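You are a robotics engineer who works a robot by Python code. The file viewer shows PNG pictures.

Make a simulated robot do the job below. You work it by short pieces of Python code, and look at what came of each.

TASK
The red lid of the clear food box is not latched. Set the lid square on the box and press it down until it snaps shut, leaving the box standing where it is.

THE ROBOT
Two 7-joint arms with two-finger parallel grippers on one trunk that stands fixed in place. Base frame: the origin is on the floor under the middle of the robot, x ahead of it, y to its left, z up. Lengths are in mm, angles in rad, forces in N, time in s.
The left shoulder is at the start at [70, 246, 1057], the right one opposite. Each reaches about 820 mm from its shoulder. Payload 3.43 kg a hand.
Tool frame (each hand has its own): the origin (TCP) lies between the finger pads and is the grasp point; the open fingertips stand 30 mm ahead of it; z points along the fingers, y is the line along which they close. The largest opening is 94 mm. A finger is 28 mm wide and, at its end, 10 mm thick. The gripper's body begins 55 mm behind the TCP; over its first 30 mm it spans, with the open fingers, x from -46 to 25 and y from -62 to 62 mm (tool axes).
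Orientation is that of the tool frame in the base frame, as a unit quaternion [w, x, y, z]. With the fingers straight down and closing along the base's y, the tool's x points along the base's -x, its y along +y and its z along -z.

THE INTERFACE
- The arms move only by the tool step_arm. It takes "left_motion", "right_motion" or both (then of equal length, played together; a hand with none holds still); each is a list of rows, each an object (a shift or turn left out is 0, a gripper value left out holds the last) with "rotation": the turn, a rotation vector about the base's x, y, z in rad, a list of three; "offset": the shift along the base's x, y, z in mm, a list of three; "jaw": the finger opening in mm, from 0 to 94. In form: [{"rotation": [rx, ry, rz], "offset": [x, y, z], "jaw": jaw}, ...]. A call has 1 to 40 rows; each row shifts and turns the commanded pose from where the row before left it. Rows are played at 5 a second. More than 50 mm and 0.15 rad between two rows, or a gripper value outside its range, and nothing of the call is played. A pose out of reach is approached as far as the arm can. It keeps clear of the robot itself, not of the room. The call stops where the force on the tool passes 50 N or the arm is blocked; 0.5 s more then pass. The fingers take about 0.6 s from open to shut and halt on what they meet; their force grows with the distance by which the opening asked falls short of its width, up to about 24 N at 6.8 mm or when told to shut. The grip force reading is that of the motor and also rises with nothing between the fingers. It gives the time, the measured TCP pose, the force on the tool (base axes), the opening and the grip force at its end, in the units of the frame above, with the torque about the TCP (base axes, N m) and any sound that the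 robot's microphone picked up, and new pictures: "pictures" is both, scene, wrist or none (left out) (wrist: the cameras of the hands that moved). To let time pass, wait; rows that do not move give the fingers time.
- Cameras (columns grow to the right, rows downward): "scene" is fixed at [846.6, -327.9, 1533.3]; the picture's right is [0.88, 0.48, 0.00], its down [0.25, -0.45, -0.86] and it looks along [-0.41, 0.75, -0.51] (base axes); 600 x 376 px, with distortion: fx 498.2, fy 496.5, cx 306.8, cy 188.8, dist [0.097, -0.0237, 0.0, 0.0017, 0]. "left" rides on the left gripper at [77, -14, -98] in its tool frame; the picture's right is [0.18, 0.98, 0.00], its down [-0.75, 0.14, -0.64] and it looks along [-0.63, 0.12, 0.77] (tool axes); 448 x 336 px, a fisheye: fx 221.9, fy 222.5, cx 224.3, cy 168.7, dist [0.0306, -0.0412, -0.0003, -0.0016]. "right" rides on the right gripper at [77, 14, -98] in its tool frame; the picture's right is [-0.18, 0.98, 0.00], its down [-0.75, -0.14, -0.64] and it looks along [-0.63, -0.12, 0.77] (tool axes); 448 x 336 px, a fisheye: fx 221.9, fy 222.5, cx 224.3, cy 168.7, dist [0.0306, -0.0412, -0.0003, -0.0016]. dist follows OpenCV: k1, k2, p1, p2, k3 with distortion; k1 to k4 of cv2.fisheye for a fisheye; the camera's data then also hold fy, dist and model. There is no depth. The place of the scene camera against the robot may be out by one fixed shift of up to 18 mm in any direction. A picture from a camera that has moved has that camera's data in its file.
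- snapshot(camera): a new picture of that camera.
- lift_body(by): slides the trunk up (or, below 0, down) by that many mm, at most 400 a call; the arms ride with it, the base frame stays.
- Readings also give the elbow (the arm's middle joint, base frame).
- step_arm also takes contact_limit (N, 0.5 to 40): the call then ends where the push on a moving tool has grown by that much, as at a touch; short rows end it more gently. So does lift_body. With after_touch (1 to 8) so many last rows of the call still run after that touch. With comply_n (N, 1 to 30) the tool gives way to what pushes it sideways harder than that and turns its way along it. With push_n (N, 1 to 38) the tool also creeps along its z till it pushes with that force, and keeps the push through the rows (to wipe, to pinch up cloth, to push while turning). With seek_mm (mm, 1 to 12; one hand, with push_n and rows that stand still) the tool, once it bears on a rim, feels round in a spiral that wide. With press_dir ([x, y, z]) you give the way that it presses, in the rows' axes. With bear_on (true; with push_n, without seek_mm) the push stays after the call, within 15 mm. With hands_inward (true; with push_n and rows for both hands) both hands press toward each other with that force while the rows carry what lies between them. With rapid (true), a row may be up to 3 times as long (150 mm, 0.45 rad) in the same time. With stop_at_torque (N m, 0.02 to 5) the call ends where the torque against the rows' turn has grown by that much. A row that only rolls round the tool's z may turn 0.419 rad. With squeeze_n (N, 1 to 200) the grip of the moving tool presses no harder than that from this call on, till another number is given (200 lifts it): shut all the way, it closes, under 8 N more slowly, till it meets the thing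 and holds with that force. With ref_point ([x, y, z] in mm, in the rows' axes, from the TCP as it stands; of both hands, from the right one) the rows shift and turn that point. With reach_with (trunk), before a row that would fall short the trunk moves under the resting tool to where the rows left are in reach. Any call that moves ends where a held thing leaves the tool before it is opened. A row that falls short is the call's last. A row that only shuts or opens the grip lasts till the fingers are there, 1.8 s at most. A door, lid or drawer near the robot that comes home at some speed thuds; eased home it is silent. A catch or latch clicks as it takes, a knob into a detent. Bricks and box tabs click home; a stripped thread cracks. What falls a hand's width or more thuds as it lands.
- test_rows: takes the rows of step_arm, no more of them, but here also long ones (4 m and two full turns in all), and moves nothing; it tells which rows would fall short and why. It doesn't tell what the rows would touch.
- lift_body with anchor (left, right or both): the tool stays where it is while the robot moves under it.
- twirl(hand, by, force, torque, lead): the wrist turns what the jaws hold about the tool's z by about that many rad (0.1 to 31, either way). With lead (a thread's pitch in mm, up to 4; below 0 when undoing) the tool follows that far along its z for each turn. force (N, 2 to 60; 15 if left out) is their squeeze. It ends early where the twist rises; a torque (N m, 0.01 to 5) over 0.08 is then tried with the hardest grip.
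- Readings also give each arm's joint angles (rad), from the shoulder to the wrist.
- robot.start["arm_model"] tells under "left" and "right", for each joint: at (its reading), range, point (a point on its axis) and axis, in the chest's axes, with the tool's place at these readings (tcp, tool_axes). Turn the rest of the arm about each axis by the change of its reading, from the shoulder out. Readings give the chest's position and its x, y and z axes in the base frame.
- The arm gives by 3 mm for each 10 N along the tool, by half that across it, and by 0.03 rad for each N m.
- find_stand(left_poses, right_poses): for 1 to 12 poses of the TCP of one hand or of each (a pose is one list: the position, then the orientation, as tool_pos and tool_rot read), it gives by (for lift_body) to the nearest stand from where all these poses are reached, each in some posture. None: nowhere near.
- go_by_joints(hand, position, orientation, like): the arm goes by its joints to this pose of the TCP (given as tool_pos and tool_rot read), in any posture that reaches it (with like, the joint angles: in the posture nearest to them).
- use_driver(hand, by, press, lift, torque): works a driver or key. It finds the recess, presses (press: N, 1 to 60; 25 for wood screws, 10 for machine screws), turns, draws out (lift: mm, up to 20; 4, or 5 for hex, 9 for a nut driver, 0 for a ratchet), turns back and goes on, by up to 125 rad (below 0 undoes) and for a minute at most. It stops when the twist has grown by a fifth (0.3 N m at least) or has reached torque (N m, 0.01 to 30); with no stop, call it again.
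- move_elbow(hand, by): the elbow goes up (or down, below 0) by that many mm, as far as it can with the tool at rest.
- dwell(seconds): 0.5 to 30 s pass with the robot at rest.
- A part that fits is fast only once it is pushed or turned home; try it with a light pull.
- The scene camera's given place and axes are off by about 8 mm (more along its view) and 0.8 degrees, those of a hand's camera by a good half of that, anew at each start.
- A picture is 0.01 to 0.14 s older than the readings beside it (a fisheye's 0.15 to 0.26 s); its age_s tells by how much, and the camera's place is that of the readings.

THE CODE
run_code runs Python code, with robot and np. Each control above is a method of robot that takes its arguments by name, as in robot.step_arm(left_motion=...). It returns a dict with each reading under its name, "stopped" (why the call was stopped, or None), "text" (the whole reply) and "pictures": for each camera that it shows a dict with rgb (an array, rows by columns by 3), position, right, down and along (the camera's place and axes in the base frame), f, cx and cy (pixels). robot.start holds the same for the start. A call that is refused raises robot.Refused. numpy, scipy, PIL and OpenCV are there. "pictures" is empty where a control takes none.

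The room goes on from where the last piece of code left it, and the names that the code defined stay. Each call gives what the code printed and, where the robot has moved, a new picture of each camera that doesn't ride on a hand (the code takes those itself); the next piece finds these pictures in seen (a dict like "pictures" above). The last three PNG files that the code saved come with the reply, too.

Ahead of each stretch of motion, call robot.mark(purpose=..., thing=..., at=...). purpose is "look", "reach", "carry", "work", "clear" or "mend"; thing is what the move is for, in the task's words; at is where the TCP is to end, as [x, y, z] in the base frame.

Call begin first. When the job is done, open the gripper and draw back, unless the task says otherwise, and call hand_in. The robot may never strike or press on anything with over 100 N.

Request:
begin()

```text
The code runs in /workdir/runs/start0.
time_s: 0.0
left_tool_pos: [423.8, 405.2, 1251.6]
left_tool_rot: [0.0, 0.001, 1.0, 0.0]
left_ft_force: [-1.0, -1.4, -0.8]
left_wrist_torque: [-0.02, -0.02, -0.01]
left_gripper_width: 93.9
left_finger_force: 0.1
left_joint angles: [2.95, 0.759, 0.611, 1.222, 1.045, 2.815, 2.066]
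left_elbow: [136.9, 434.2, 1271.3]
right_tool_pos: [424.1, 12.4, 1209.6]
right_tool_rot: [0.0, 0.001, 1.0, 0.0]
right_ft_force: [0.4, -0.5, 0.0]
right_wrist_torque: [0.0, 0.02, 0.02]
right_gripper_width: 94.0
right_finger_force: 0.1
right_joint angles: [2.354, 0.134, 1.548, 1.15, 1.283, 2.513, -2.993]
right_elbow: [275.6, -255.2, 1265.6]
trunk travel left (down, up): [-637.0, 203.0]
chest position: [-0.3, -0.3, 1057.5]
chest axes: [[1.0, 0.0, -0.0001], [0.0, 1.0, -0.0002], [0.0001, 0.0002, 1.0]]
at 0 s; pictures: scene
```

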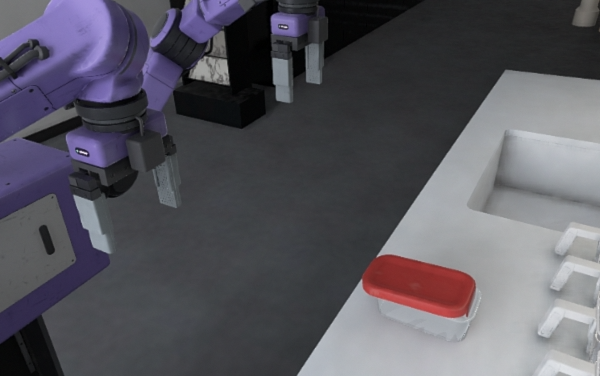

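```python
from PIL import Image
import cv2
print(robot.start.keys())
P={}
for c in ['scene','left','right']:
    r=robot.snapshot(camera=c)
    p=r['pictures'][c]
    P[c]=p
    print(c,{k:v for k,v in p.items() if k!='rgb'})
    Image.fromarray(p['rgb']).resize((p['rgb'].shape[1]*2,p['rgb'].shape[0]*2),Image.LANCZOS).save(f'{c}0.png')
print(robot.start['arm_model'])
```

```text
dict_keys(['stopped', 'text', 'time_s', 'left_tool_pos', 'left_tool_rot', 'left_ft_force', 'left_wrist_torque', 'left_gripper_width', 'left_finger_force', 'left_joint angles', 'left_elbow', 'right_tool_pos', 'right_tool_rot', 'right_ft_force', 'right_wrist_torque', 'right_gripper_width', 'right_finger_force', 'right_joint angles', 'right_elbow', 'trunk travel left (down, up)', 'chest position', 'chest axes', 'pictures', 'arm_model'])
scene {'position': array([ 846.6, -327.9, 1533.3]), 'right': array([0.8753, 0.4836, 0.    ]), 'down': array([ 0.2486, -0.45  , -0.8577]), 'along': array([-0.4148,  0.7508, -0.5141]), 'f': 498.2, 'cx': 306.8, 'cy': 188.8, 'fy': 496.5, 'dist': array([ 0.097 , -0.0237,  0.    ,  0.0017,  0.    ]), 'model': 'radial', 'age_s': 0.063}
left {'position': array([ 347.5,  389.5, 1350.6]), 'right': array([-1.856e-01,  9.826e-01, -1.000e-04]), 'down': array([0.7533, 0.1423, 0.6421]), 'along': array([ 0.631 ,  0.119 , -0.7667]), 'f': 221.9, 'cx': 224.3, 'cy': 168.7, 'fy': 222.5, 'dist': array([ 0.0306, -0.0412, -0.0003, -0.0016]), 'model': 'fisheye', 'age_s': 0.231}
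right {'position': array([ 347.4,   28.2, 1307.4]), 'right': array([1.837e-01, 9.830e-01, 8.000e-04]), 'down': array([ 0.7544, -0.1415,  0.6411]), 'along': array([ 0.6303, -0.1171, -0.7675]), 'f': 221.9, 'cx': 224.3, 'cy': 168.7, 'fy': 222.5, 'dist': array([ 0.0306, -0.0412, -0.0003, -0.0016]), 'model': 'fisheye', 'age_s': 0.205}
{'left': {'at': [2.94891, 0.75904, 0.61121, 1.22243, 1.04632, 2.81487, 2.06647], 'range': [[-1.15192, 2.96706], [-0.40143, 2.56563], [-2.56563, 2.56563], [0.03491, 2.51327], [-2.86234, 2.86234], [-2.86234, 2.86234], [-3.00197, 3.00197]], 'point': [[69.9, 176.9, 0.1], [69.9, 246.1, 0.1], [81.9, 305.9, 62.0], [136.2, 433.0, 213.2], [224.7, 439.6, 279.9], [423.4, 404.0, 384.6], [423.5, 404.0, 329.6]], 'axis': [[0.0, -1.0, -0.0002], [-0.9815, 0.0, 0.1914], [-0.1389, -0.6881, -0.7122], [0.4554, 0.5943, -0.6629], [-0.874, 0.1566, -0.46], [-0.7617, 0.4119, 0.5001], [0.0, 0.0001, 1.0]], 'slides': [False, False, False, False, False, False, False], 'tcp': [423.5, 404.0, 194.6], 'tool_axes': [[-1.0, -0.0001, 0.0], [-0.0001, 1.0, -0.0001], [0.0, -0.0001, -1.0]]}, 'right': {'at': [2.35515, 0.13422, 1.54793, 1.15087, 1.28352, 2.51397, -2.99324], 'range': [[-1.15192, 2.96706], [-0.40143, 2.56563], [-2.56563, 2.56563], [0.03491, 2.51327], [-2.86234, 2.86234], [-2.86234, 2.86234], [-3.00197, 3.00197]], 'point': [[69.9, -177.2, 0.0], [69.9, -246.5, 0.0], [130.8, -258.1, 60.9], [276.2, -255.8, 205.1], [335.3, -180.5, 261.3], [423.3, 12.9, 342.5], [423.3, 12.9, 287.5]], 'axis': [[0.0, -1.0, -0.0002], [0.7065, 0.0001, -0.7077], [0.7013, -0.1339, 0.7001], [-0.7042, 0.0225, 0.7097], [0.3871, 0.8501, 0.3571], [-0.128, 0.8566, -0.4998], [0.0, 0.0004, -1.0]], 'slides': [False, False, False, False, False, False, False], 'tcp': [423.3, 13.0, 152.5], 'tool_axes': [[-1.0, 0.0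, 0.0], [0.0, 1.0, 0.0004], [0.0, 0.0004, -1.0]]}}
at 0 s; pictures: scene0.png, left0.png, right0.png
```

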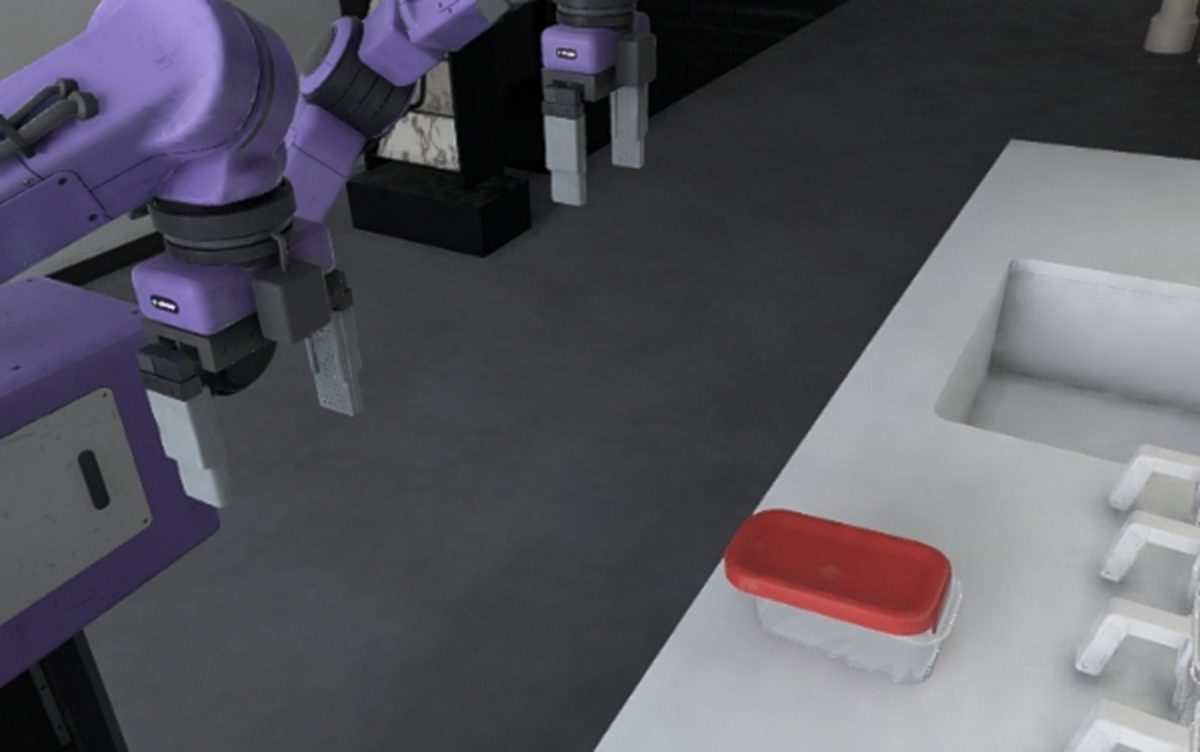

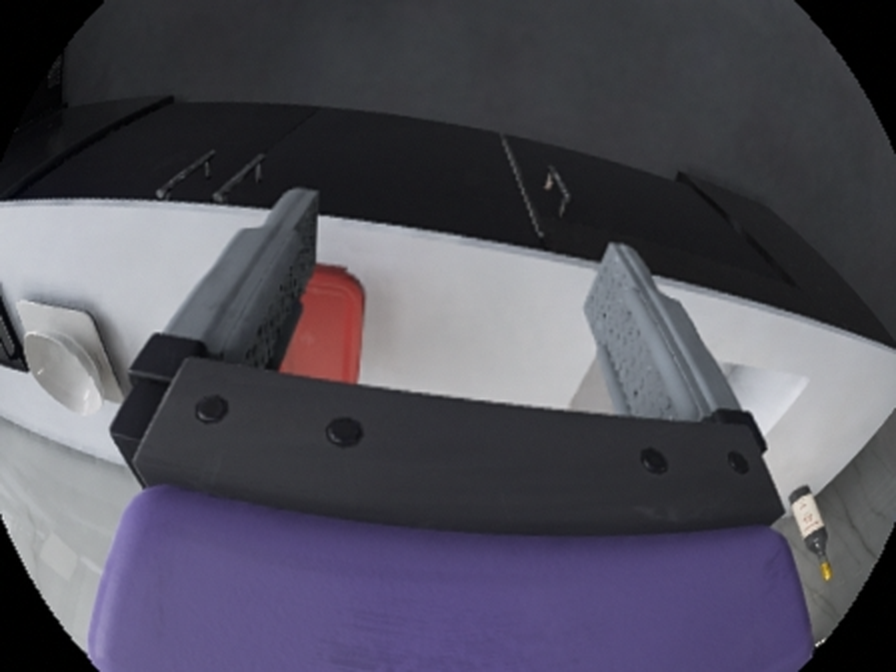

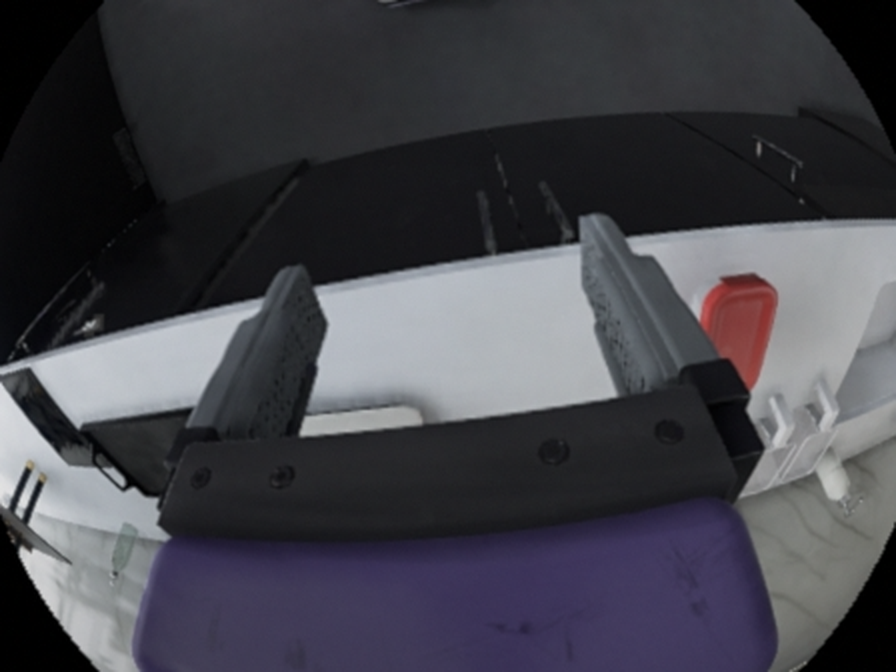

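```python
def Kof(p): return np.array([[p['f'],0,p['cx']],[0,p['fy'],p['cy']],[0,0,1]],float)
def Rof(p): return np.array([p['right'],p['down'],p['along']],float)
def ray(p,uv):
    uv=np.array(uv,float).reshape(-1,1,2)
    if p['model']=='fisheye': n=cv2.fisheye.undistortPoints(uv,Kof(p),np.array(p['dist'],float))
    else: n=cv2.undistortPoints(uv,Kof(p),np.array(p['dist'],float))
    n=n.reshape(-1,2); d=np.c_[n,np.ones(len(n))]@Rof(p)
    return d/np.linalg.norm(d,axis=1,keepdims=True)
def proj(p,X):
    X=(np.array(X,float).reshape(-1,3)-p['position'])@Rof(p).T
    if p['model']=='fisheye':
        r=np.hypot(X[:,0],X[:,1]); th=np.arctan2(r,X[:,2]); k=p['dist']
        td=th*(1+k[0]*th**2+k[1]*th**4+k[2]*th**6+k[3]*th**8)
        s=td/np.maximum(r,1e-9)
        return np.c_[p['f']*X[:,0]*s+p['cx'],p['fy']*X[:,1]*s+p['cy']]
    return cv2.projectPoints(X.reshape(-1,1,3),np.zeros(3),np.zeros(3),Kof(p),np.array(p['dist'],float))[0].reshape(-1,2)
def onz(p,uv,z):
    d=ray(p,uv); t=(z-p['position'][2])/d[:,2]
    return p['position']+d*t[:,None]
def tri(obs):
    A=np.zeros((3,3));b=np.zeros(3)
    for p,uv in obs:
        d=ray(p,uv)[0];M=np.eye(3)-np.outer(d,d);A+=M;b+=M@p['position']
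    X=np.linalg.solve(A,b)
    return X,[np.linalg.norm(np.cross(X-p['position'],ray(p,uv)[0])) for p,uv in obs]
def avg(c,n=8):
    ps=[robot.snapshot(camera=c)['pictures'][c] for i in range(n)]
    p=dict(ps[-1]); p['rgb']=np.mean([q['rgb'].astype(float) for q in ps],0).round().astype(np.uint8)
    return p
def crop(p,box,s,name,pts=None,grid=10,gain=None):
    x0,y0,x1,y1=box
    im=p['rgb'][y0:y1,x0:x1]
    if gain is not None:
        im=np.clip((im.astype(float)-gain[0])*255/(gain[1]-gain[0]),0,255).astype(np.uint8)
    im=cv2.resize(im,None,fx=s,fy=s,interpolation=cv2.INTER_CUBIC)
    if grid:
        for x in range((x0//grid+1)*grid,x1,grid):
            X=int((x-x0+.5)*s); cv2.line(im,(X,0),(X,8),(255,255,0),1); cv2.putText(im,str(x),(X-12,20),0,0.35,(255,255,0),1)
        for y in range((y0//grid+1)*grid,y1,grid):
            Y=int((y-y0+.5)*s); cv2.line(im,(0,Y),(8,Y),(255,255,0),1); cv2.putText(im,str(y),(10,Y+4),0,0.35,(255,255,0),1)
    if pts is not None:
        for uv,col in pts:
            for u,v in np.reshape(uv,(-1,2)):
                cv2.circle(im,(int(round((u-x0+.5)*s-.5)),int(round((v-y0+.5)*s-.5))),1,col,-1)
    Image.fromarray(im).save(name)
S0=avg('scene');L0=avg('left');R0=avg('right')
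crop(S0,(350,240,500,355),7,'a.png')
crop(L0,(125,115,205,200),9,'b.png')
crop(R0,(330,120,410,210),9,'c.png')
print(robot.snapshot(camera='scene')['text'])
```

```text
taken
at 0 s; pictures: a.png, b.png, c.png
```

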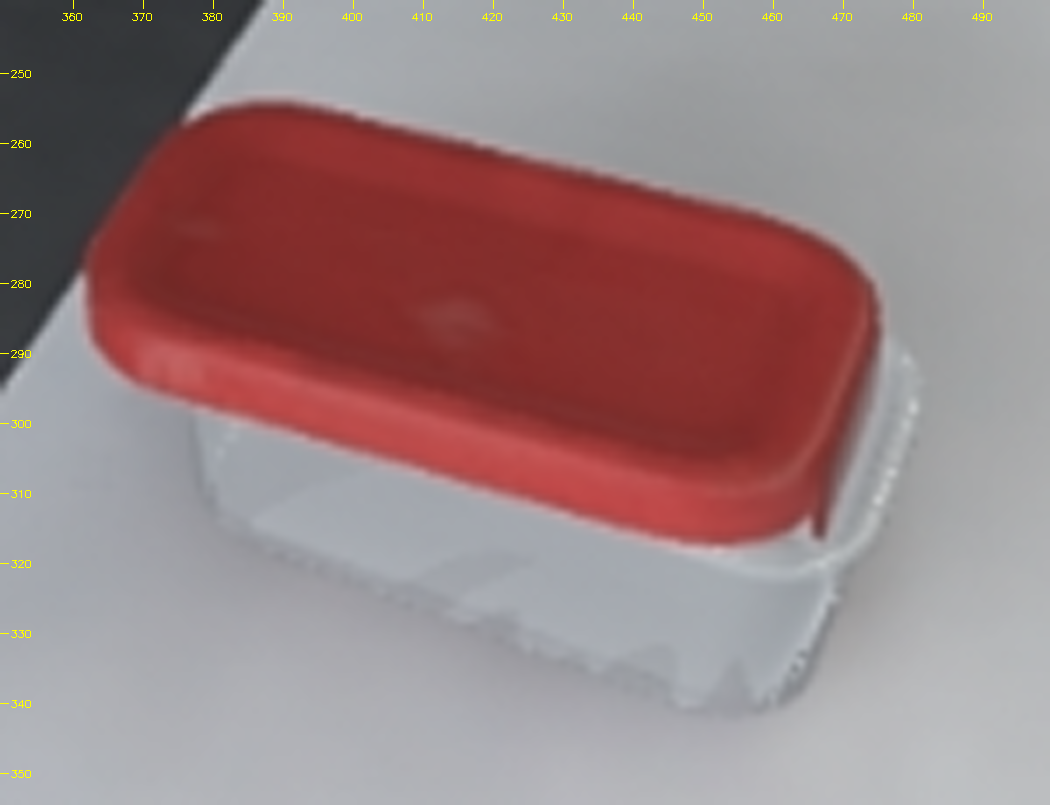

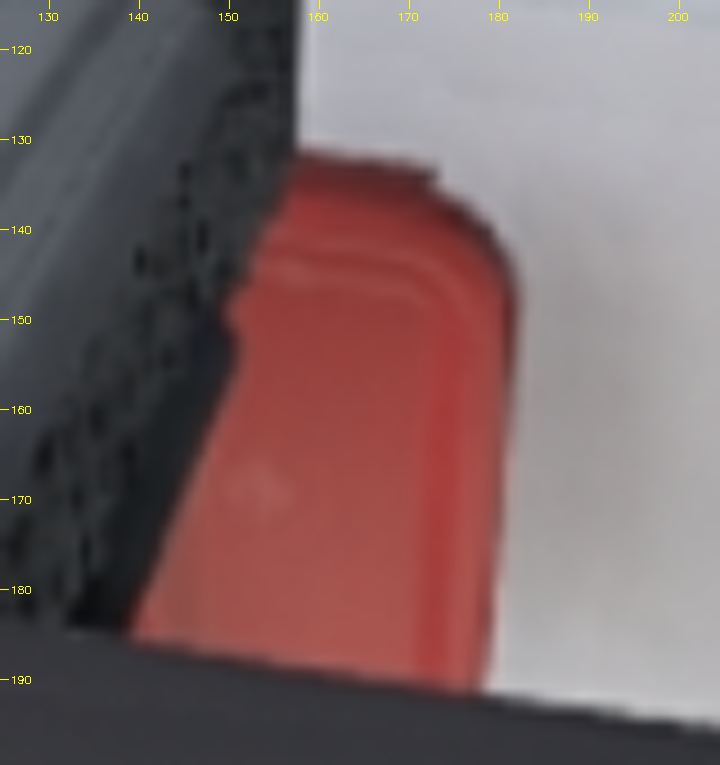

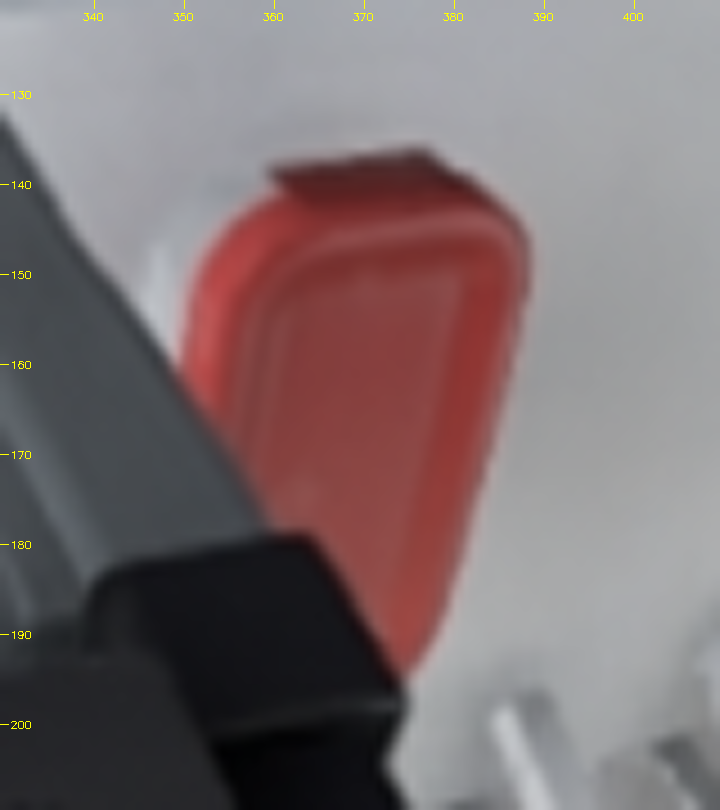

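```python
np.set_printoptions(precision=2,suppress=True)
print(tri([(S0,(415,285)),(L0,(153.5,169)),(R0,(362.5,174))]))
print(tri([(L0,(153.5,169)),(R0,(362.5,174))]))
print(tri([(L0,(173.3,133.2)),(R0,(377.3,136))]))
for z in (960,970,980):
    print(z,onz(S0,[(390,254),(460,271),(475,284),(467,317),(450,317),(375,297),(362,278),(480,295),(462,322)],z))
    print(onz(R0,[(359,138.5),(377.3,136)],z))
# counter edge
for z in (880,900,920,940):
    print(z,onz(S0,[(298,375),(505,70)],z),onz(L0,[(170,111),(290,131)],z),onz(R0,[(170,141),(280,124),(400,110)],z))
```

```text
(array([696.48, 291.03, 974.62]), [np.float64(10.091468028093239), np.float64(7.076309646492115), np.float64(4.2401711805828874)])
(array([694.62, 287.41, 970.99]), [np.float64(2.6030185546376416), np.float64(2.6030185546376536)])
(array([611.02, 325.21, 942.58]), [np.float64(4.530333613863176), np.float64(4.530333613863131)])
960 [[629.7  379.2  960.  ]
 [751.63 394.01 960.  ]
 [781.45 372.91 960.  ]
 [787.89 290.32 960.  ]
 [765.39 277.31 960.  ]
 [648.29 261.23 960.  ]
 [611.37 293.62 960.  ]
 [794.4  350.02 960.  ]
 [783.81 276.05 960.  ]]
[[604.28 263.79 960.  ]
 [603.77 312.55 960.  ]]
970 [[633.49 366.86 970.  ]
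 [753.28 381.42 970.  ]
 [782.59 360.69 970.  ]
 [788.91 279.53 970.  ]
 [766.8  266.76 970.  ]
 [651.75 250.95 970.  ]
 [615.48 282.78 970.  ]
 [795.31 338.19 970.  ]
 [784.91 265.52 970.  ]]
[[596.89 257.01 970.  ]
 [596.39 304.37 970.  ]]
980 [[637.27 354.53 980.  ]
 [754.94 368.83 980.  ]
 [783.72 348.46 980.  ]
 [789.94 268.75 980.  ]
 [768.22 256.2  980.  ]
 [655.21 240.68 980.  ]
 [619.58 271.94 980.  ]
 [796.22 326.37 980.  ]
 [786.   254.99 980.  ]]
[[589.49 250.23 980.  ]
 [589.01 296.18 980.  ]]
880 [[ 580.93  124.26  880.  ]
 [ 570.8  1852.85  880.  ]] [[585.26 304.53 880.  ]
 [583.76 601.25 880.  ]] [[ 593.02 -145.55  880.  ]
 [ 594.91  107.54  880.  ]
 [ 588.98  442.59  880.  ]]
900 [[ 589.06  110.42  900.  ]
 [ 579.24 1786.09  900.  ]] [[575.15 308.14 900.  ]
 [573.72 592.25 900.  ]] [[ 581.53 -137.42  900.  ]
 [ 583.32  103.83  900.  ]
 [ 577.68  423.2   900.  ]]
920 [[ 597.19   96.58  920.  ]
 [ 587.69 1719.33  920.  ]] [[565.05 311.75 920.  ]
 [563.68 583.25 920.  ]] [[ 570.03 -129.29  920.  ]
 [ 571.74  100.12  920.  ]
 [ 566.37  403.81  920.  ]]
940 [[ 605.33   82.74  940.  ]
 [ 596.13 1652.57  940.  ]] [[554.94 315.36 940.  ]
 [553.64 574.25 940.  ]] [[ 558.54 -121.16  940.  ]
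 [ 560.16   96.4   940.  ]
 [ 555.07  384.42  940.  ]]
at 0 s; pictures: none, as the robot has not moved
```

```python
from scipy.spatial.transform import Rotation as Rot
from scipy.optimize import least_squares
from scipy.spatial import ConvexHull
from scipy import ndimage as ndi
def redness(p):
    a=p['rgb'].astype(float); return a[...,0]-(a[...,1]+a[...,2])/2
def outline(p,box,thr=35,s=4):
    x0,y0,x1,y1=box
    r=cv2.resize(redness(p)[y0:y1,x0:x1],None,fx=s,fy=s,interpolation=cv2.INTER_CUBIC)
    cs,_=cv2.findContours((r>thr).astype(np.uint8),cv2.RETR_EXTERNAL,cv2.CHAIN_APPROX_NONE)
    c=max(cs,key=cv2.contourArea).reshape(-1,2).astype(float)
    return ((c+.5)/s-.5+[x0,y0])[::5]
oS=outline(S0,(350,240,500,355),40); oL=outline(L0,(125,115,205,200),25); oR=outline(R0,(330,120,410,210),28)
oL=oL[(oL[:,0]>174)&(oL[:,1]<188)&(oL[:,1]>136)]
oR=oR[((oR[:,0]>376)&(oR[:,1]<191)&(oR[:,1]>140))|((oR[:,0]<358)&(oR[:,1]<158)&(oR[:,1]>141))]
oS=oS[~((oS[:,0]>464)&(oS[:,1]>290))]
def rrect(L,W,r,z,n=10,m=0):
    pts=[]
    for k,(sx,sy) in enumerate([(1,1),(-1,1),(-1,-1),(1,-1)]):
        for a in np.linspace(0,np.pi/2,n)+k*np.pi/2:
            pts.append([sx*(L/2-r)+r*np.cos(a),sy*(W/2-r)+r*np.sin(a),z])
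    pts=np.array(pts)
    if m:
        q=np.vstack([pts,pts[:1]]);s=np.r_[0,np.cumsum(np.linalg.norm(np.diff(q,axis=0),axis=1))]
        t=np.linspace(0,s[-1],m,endpoint=False); pts=np.c_[[np.interp(t,s,q[:,i]) for i in range(3)]].T
    return pts
def adj(p,d):
    q=dict(p);R=Rot.from_rotvec(d[3:]).as_matrix()
    q['position']=p['position']+d[:3]
    for k in('right','down','along'):q[k]=R@p[k]
    return q
def norm_uv(p,uv,c):
    d=ray(p,uv); return flat(p,d,c)
def flat(p,d,c):
    a=c-p['position'];a/=np.linalg.norm(a);u=np.cross(a,[0,0,1.]);u/=np.linalg.norm(u);v=np.cross(a,u)
    return np.c_[d@u/(d@a),d@v/(d@a)]*p['f']
def sil(p,X,o):
    c=X.mean(0)
    h=ConvexHull(flat(p,X-p['position'],c)).equations
    return (norm_uv(p,o,c)@h[:,:2].T+h[:,2]).max(1)
def lidpts(x,m=0):
    L,W,r,h=x[6:10]
    X=np.vstack([rrect(L-4,W-4,r-2,0,m=m),rrect(L,W,r,-3,m=m),rrect(L,W,r,-h,m=m)])
    return Rot.from_rotvec(x[3:6]).apply(X)+x[:3]
def res(x):
    X=lidpts(x);out=[]
    cen=Rot.from_rotvec(x[3:6]).apply([0,0,-x[10]])+x[:3]
    for i,(p,o,uv,sg) in enumerate([(S0,oS,(415,285),(9,.012)),(L0,oL,(153.5,169),(3,.006)),(R0,oR,(362.5,174),(3,.006))]):
        d=x[11+6*i:17+6*i];q=adj(p,d)
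        out+= [sil(q,X,o)/1.0,(proj(q,cen)[0]-uv)/1.0,d[:3]/sg[0],d[3:]/sg[1]]
    out.append([(x[10]-4)/3])
    return np.concatenate(out)
x0=np.r_[695,290,972,0,0,0,175,95,25,13,4,np.zeros(18)]
f=least_squares(res,x0,x_scale=np.r_[1,1,1,.01,.01,.01,1,1,1,1,1,np.tile([1,1,1,.01,.01,.01],3)])
np.set_printoptions(precision=3)
print(f.x[:11],f.x[11:].reshape(3,6),f.cost,np.sqrt(np.diag(np.linalg.inv(f.jac.T@f.jac)))[:11])
F0=f.x
X=lidpts(F0,150)
crop(S0,(350,240,500,355),7,'a.png',[(proj(adj(S0,F0[11:17]),X),(0,255,0)),(oS,(0,0,255))])
crop(S0,(350,270,500,355),8,'b.png',gain=(130,205))
crop(R0,(330,120,410,210),9,'c.png',[(proj(adj(R0,F0[23:29]),X),(0,255,0)),(oR,(0,0,255))])
```

```text
[692.221 299.452 981.984  -0.052  -0.083   0.008 172.948 104.717  33.623
  16.843  10.4  ] [[-4.875 -5.018  1.359 -0.008  0.004  0.001]
 [ 2.554 -0.01  -0.506  0.    -0.003 -0.   ]
 [-2.012  0.568  0.355  0.002  0.002  0.005]] 26.778970651348867 [4.928 3.386 5.807 0.044 0.012 0.01  2.498 2.747 1.569 2.659 1.815]
at 0 s; pictures: a.png, b.png, c.png
```

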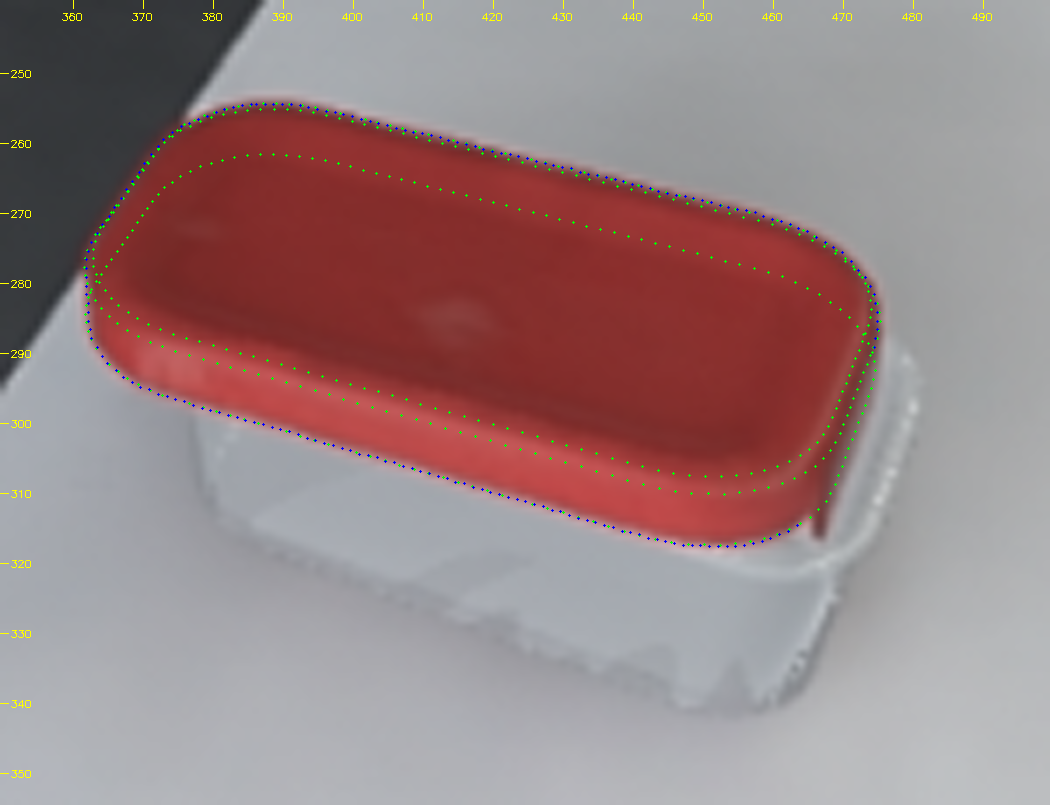

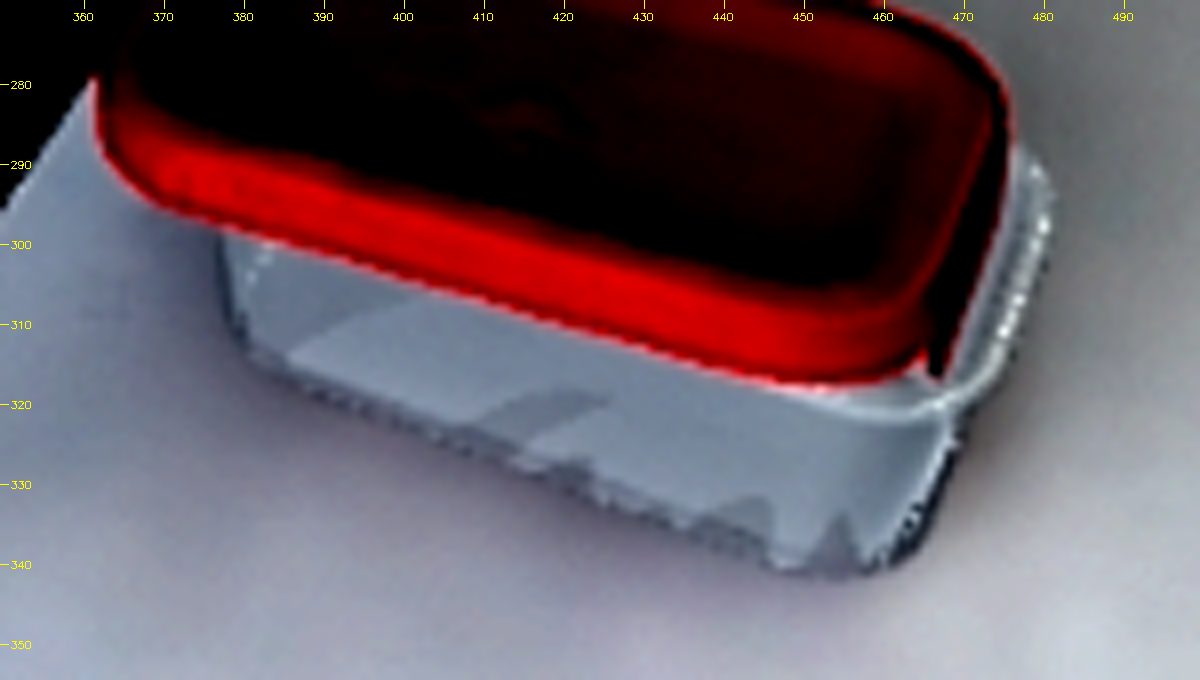

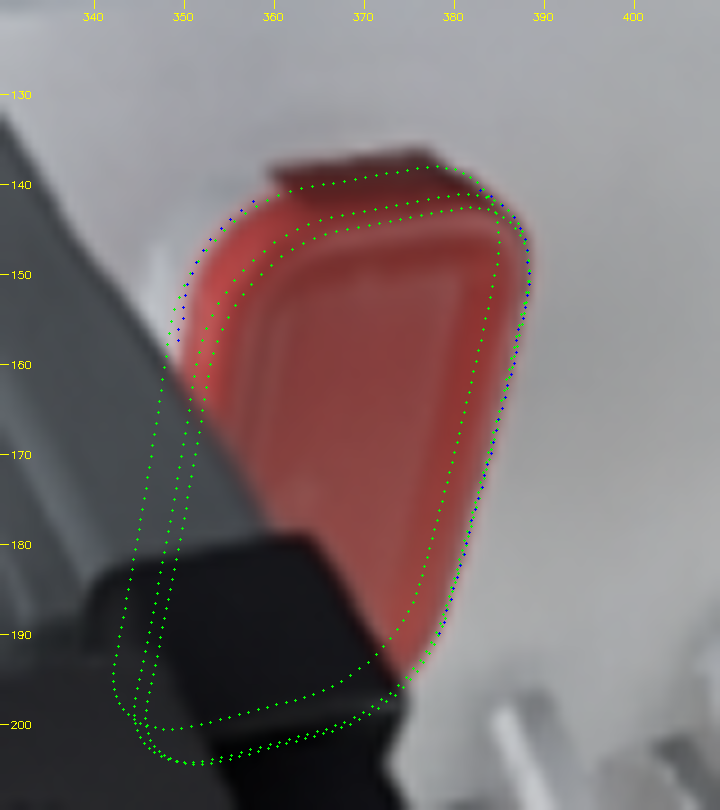

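```python
def q2R(q): return Rot.from_quat([q[1],q[2],q[3],q[0]])
def R2q(R): q=R.as_quat(); return [q[3],q[0],q[1],q[2]]
DOWN=q2R([0,0,1,0])
def tilt(deg,yaw=0): return Rot.from_euler('z',yaw,degrees=True)*Rot.from_euler('y',-deg,degrees=True)*DOWN
last=robot.start
def pose(h='left'): return np.array(last[h+'_tool_pos'],float),q2R(last[h+'_tool_rot'])
def rows_to(p1,R1=None,jaw=None,h='left',v=30,w=0.1,n=None,frm=None,ease=True):
    p0,R0_=frm if frm else pose(h)
    d=np.array(p1,float)-p0; rv=(R1*R0_.inv()).as_rotvec() if R1 is not None else np.zeros(3)
    if n is None: n=int(max(2,np.ceil(np.linalg.norm(d)/v*1.5),np.ceil(np.linalg.norm(rv)/w*1.5)))
    t=np.linspace(0,1,n+1); s=np.diff(3*t**2-2*t**3) if ease else np.diff(t)
    rows=[{'offset':(d*k).tolist(),'rotation':(rv*k).tolist()} for k in s]
    if jaw is not None:
        for r in rows:r['jaw']=jaw
    return rows
rows=rows_to([590,305,1090],tilt(25))
print(len(rows),robot.test_rows(left_motion=rows)['text'])
more=[{'offset':[-13,-8,-98]},{'offset':[30,0,0]},{'offset':[0,0,30]},{'offset':[90,0,0]},{'offset':[0,0,-30]},{'offset':[70,0,0]}]
print(robot.test_rows(left_motion=rows+more)['text'])
Sa=adj(S0,F0[11:17])
for z in (950,955,960,965,970):
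    print(z,onz(Sa,[(466.5,317),(480.5,295),(477,310),(462,322),(450,320)],z).round(1).tolist())
for z in (890,900,910):
    print(z,onz(Sa,[(385,316),(445,339),(460,341),(466,333),(298,375),(400,220)],z).round(1).tolist())
```

```text
13 every row is in reach
every row is in reach
950 [[778.4, 287.5, 950.0], [786.4, 348.1, 950.0], [789.1, 310.8, 950.0], [775.0, 273.6, 950.0], [758.0, 268.6, 950.0]]
955 [[779.0, 282.2, 955.0], [786.8, 342.2, 955.0], [789.5, 305.2, 955.0], [775.5, 268.4, 955.0], [758.7, 263.5, 955.0]]
960 [[779.5, 276.9, 960.0], [787.3, 336.4, 960.0], [790.0, 299.7, 960.0], [776.1, 263.2, 960.0], [759.4, 258.3, 960.0]]
965 [[780.1, 271.6, 965.0], [787.8, 330.6, 965.0], [790.4, 294.2, 965.0], [776.7, 258.0, 965.0], [760.1, 253.2, 965.0]]
970 [[780.6, 266.3, 970.0], [788.3, 324.8, 970.0], [790.9, 288.7, 970.0], [777.3, 252.8, 970.0], [760.8, 248.0, 970.0]]
890 [[649.5, 284.7, 890.0], [753.3, 284.8, 890.0], [775.5, 292.7, 890.0], [779.8, 314.6, 890.0], [577.3, 106.2, 890.0], [572.2, 575.8, 890.0]]
900 [[652.5, 275.1, 900.0], [754.7, 275.2, 900.0], [776.5, 282.9, 900.0], [780.7, 304.5, 900.0], [581.4, 99.4, 900.0], [576.3, 561.7, 900.0]]
910 [[655.5, 265.5, 910.0], [756.1, 265.6, 910.0], [777.5, 273.2, 910.0], [781.7, 294.5, 910.0], [585.5, 92.6, 910.0], [580.5, 547.6, 910.0]]
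at 0 s; pictures: scene
```

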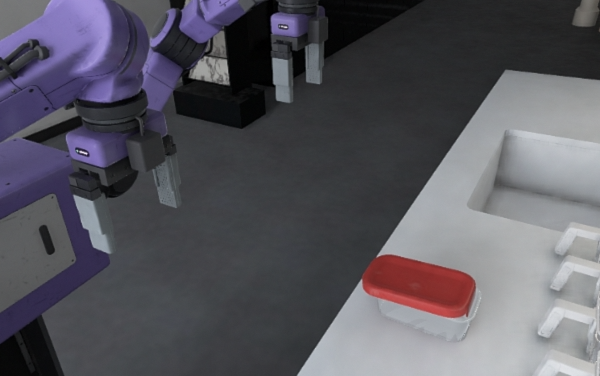

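```python
robot.mark(purpose='reach',thing='red lid',at=[595,308,1085])
last=robot.step_arm(left_motion=rows_to([595,308,1085],tilt(25)))
print(last['text'])
L1=avg('left');S1=avg('scene')
crop(L1,(0,0,448,336),2,'a.png',grid=0)
crop(L1,(160,70,300,220),6,'b.png')
```

```text
time_s: 3.2
left_tool_pos: [593.3, 307.5, 1084.3]
left_tool_rot: [0.216, -0.001, 0.976, 0.001]
left_ft_force: [0.1, 0.7, 0.3]
left_wrist_torque: [0.02, -0.03, -0.01]
left_gripper_width: 93.9
left_finger_force: 0.3
left_joint angles: [1.754, 0.934, 1.897, 1.541, 0.71, 2.079, 3.009]
left_elbow: [257.8, 461.5, 1100.1]
right_tool_pos: [424.3, 12.5, 1209.5]
right_tool_rot: [0.0, 0.001, 1.0, 0.0]
right_ft_force: [0.1, 0.2, -0.1]
right_wrist_torque: [0.02, 0.01, -0.01]
right_gripper_width: 94.0
right_finger_force: 0.1
right_joint angles: [2.358, 0.133, 1.546, 1.147, 1.283, 2.517, -2.997]
right_elbow: [274.5, -253.8, 1263.4]
left joints allow a turn about the tool's z of: [6.109, -0.524]
trunk travel left (down, up): [-637.0, 203.0]
chest position: [-0.6, 0.2, 1055.0]
chest axes: [[1.0, 0.0001, -0.0001], [-0.0001, 1.0, -0.0001], [0.0001, 0.0001, 1.0]]
at 3 s; pictures: scene, a.png, b.png
```

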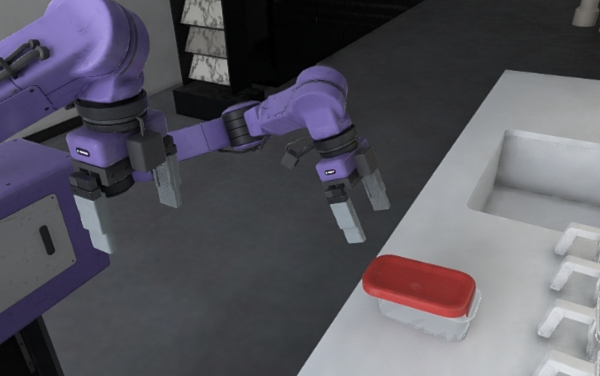

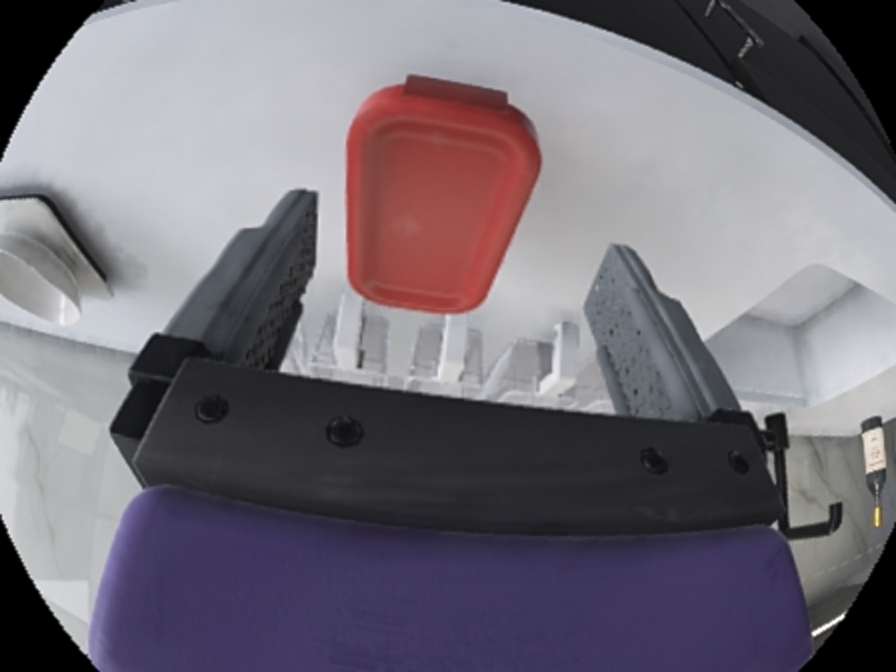

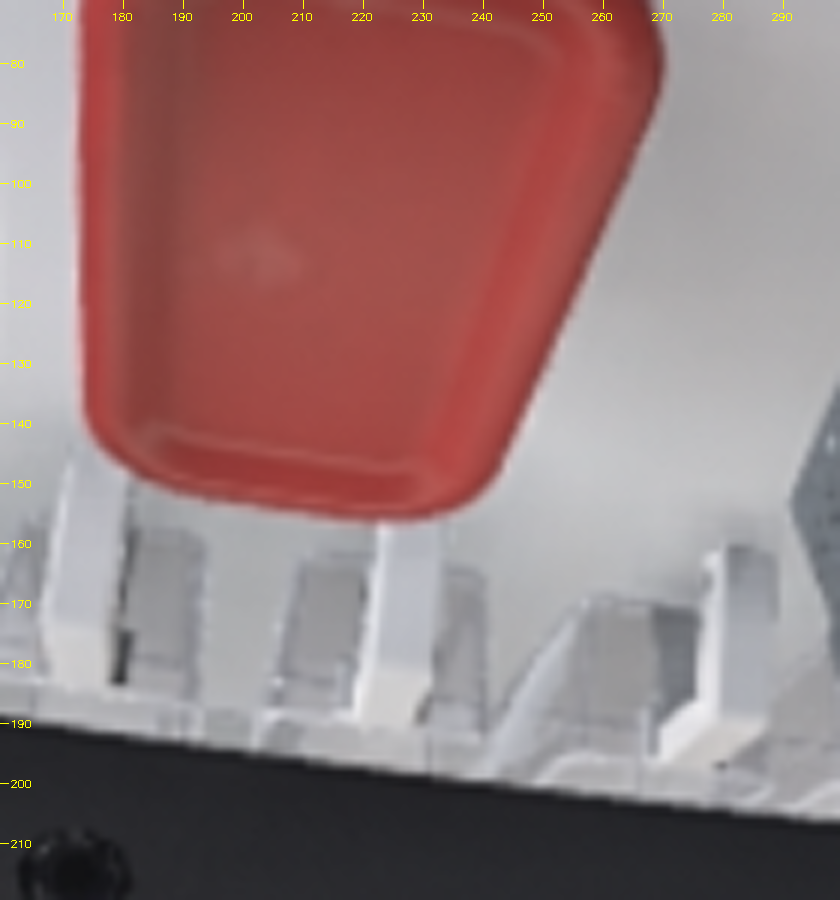

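```python
crop(L1,(160,20,290,165),7,'a.png')
crop(S1,(320,160,400,255),10,'b.png')
crop(S0,(60,150,200,265),7,'c.png')
```

```text
at 3 s; pictures: a.png, b.png, c.png
```

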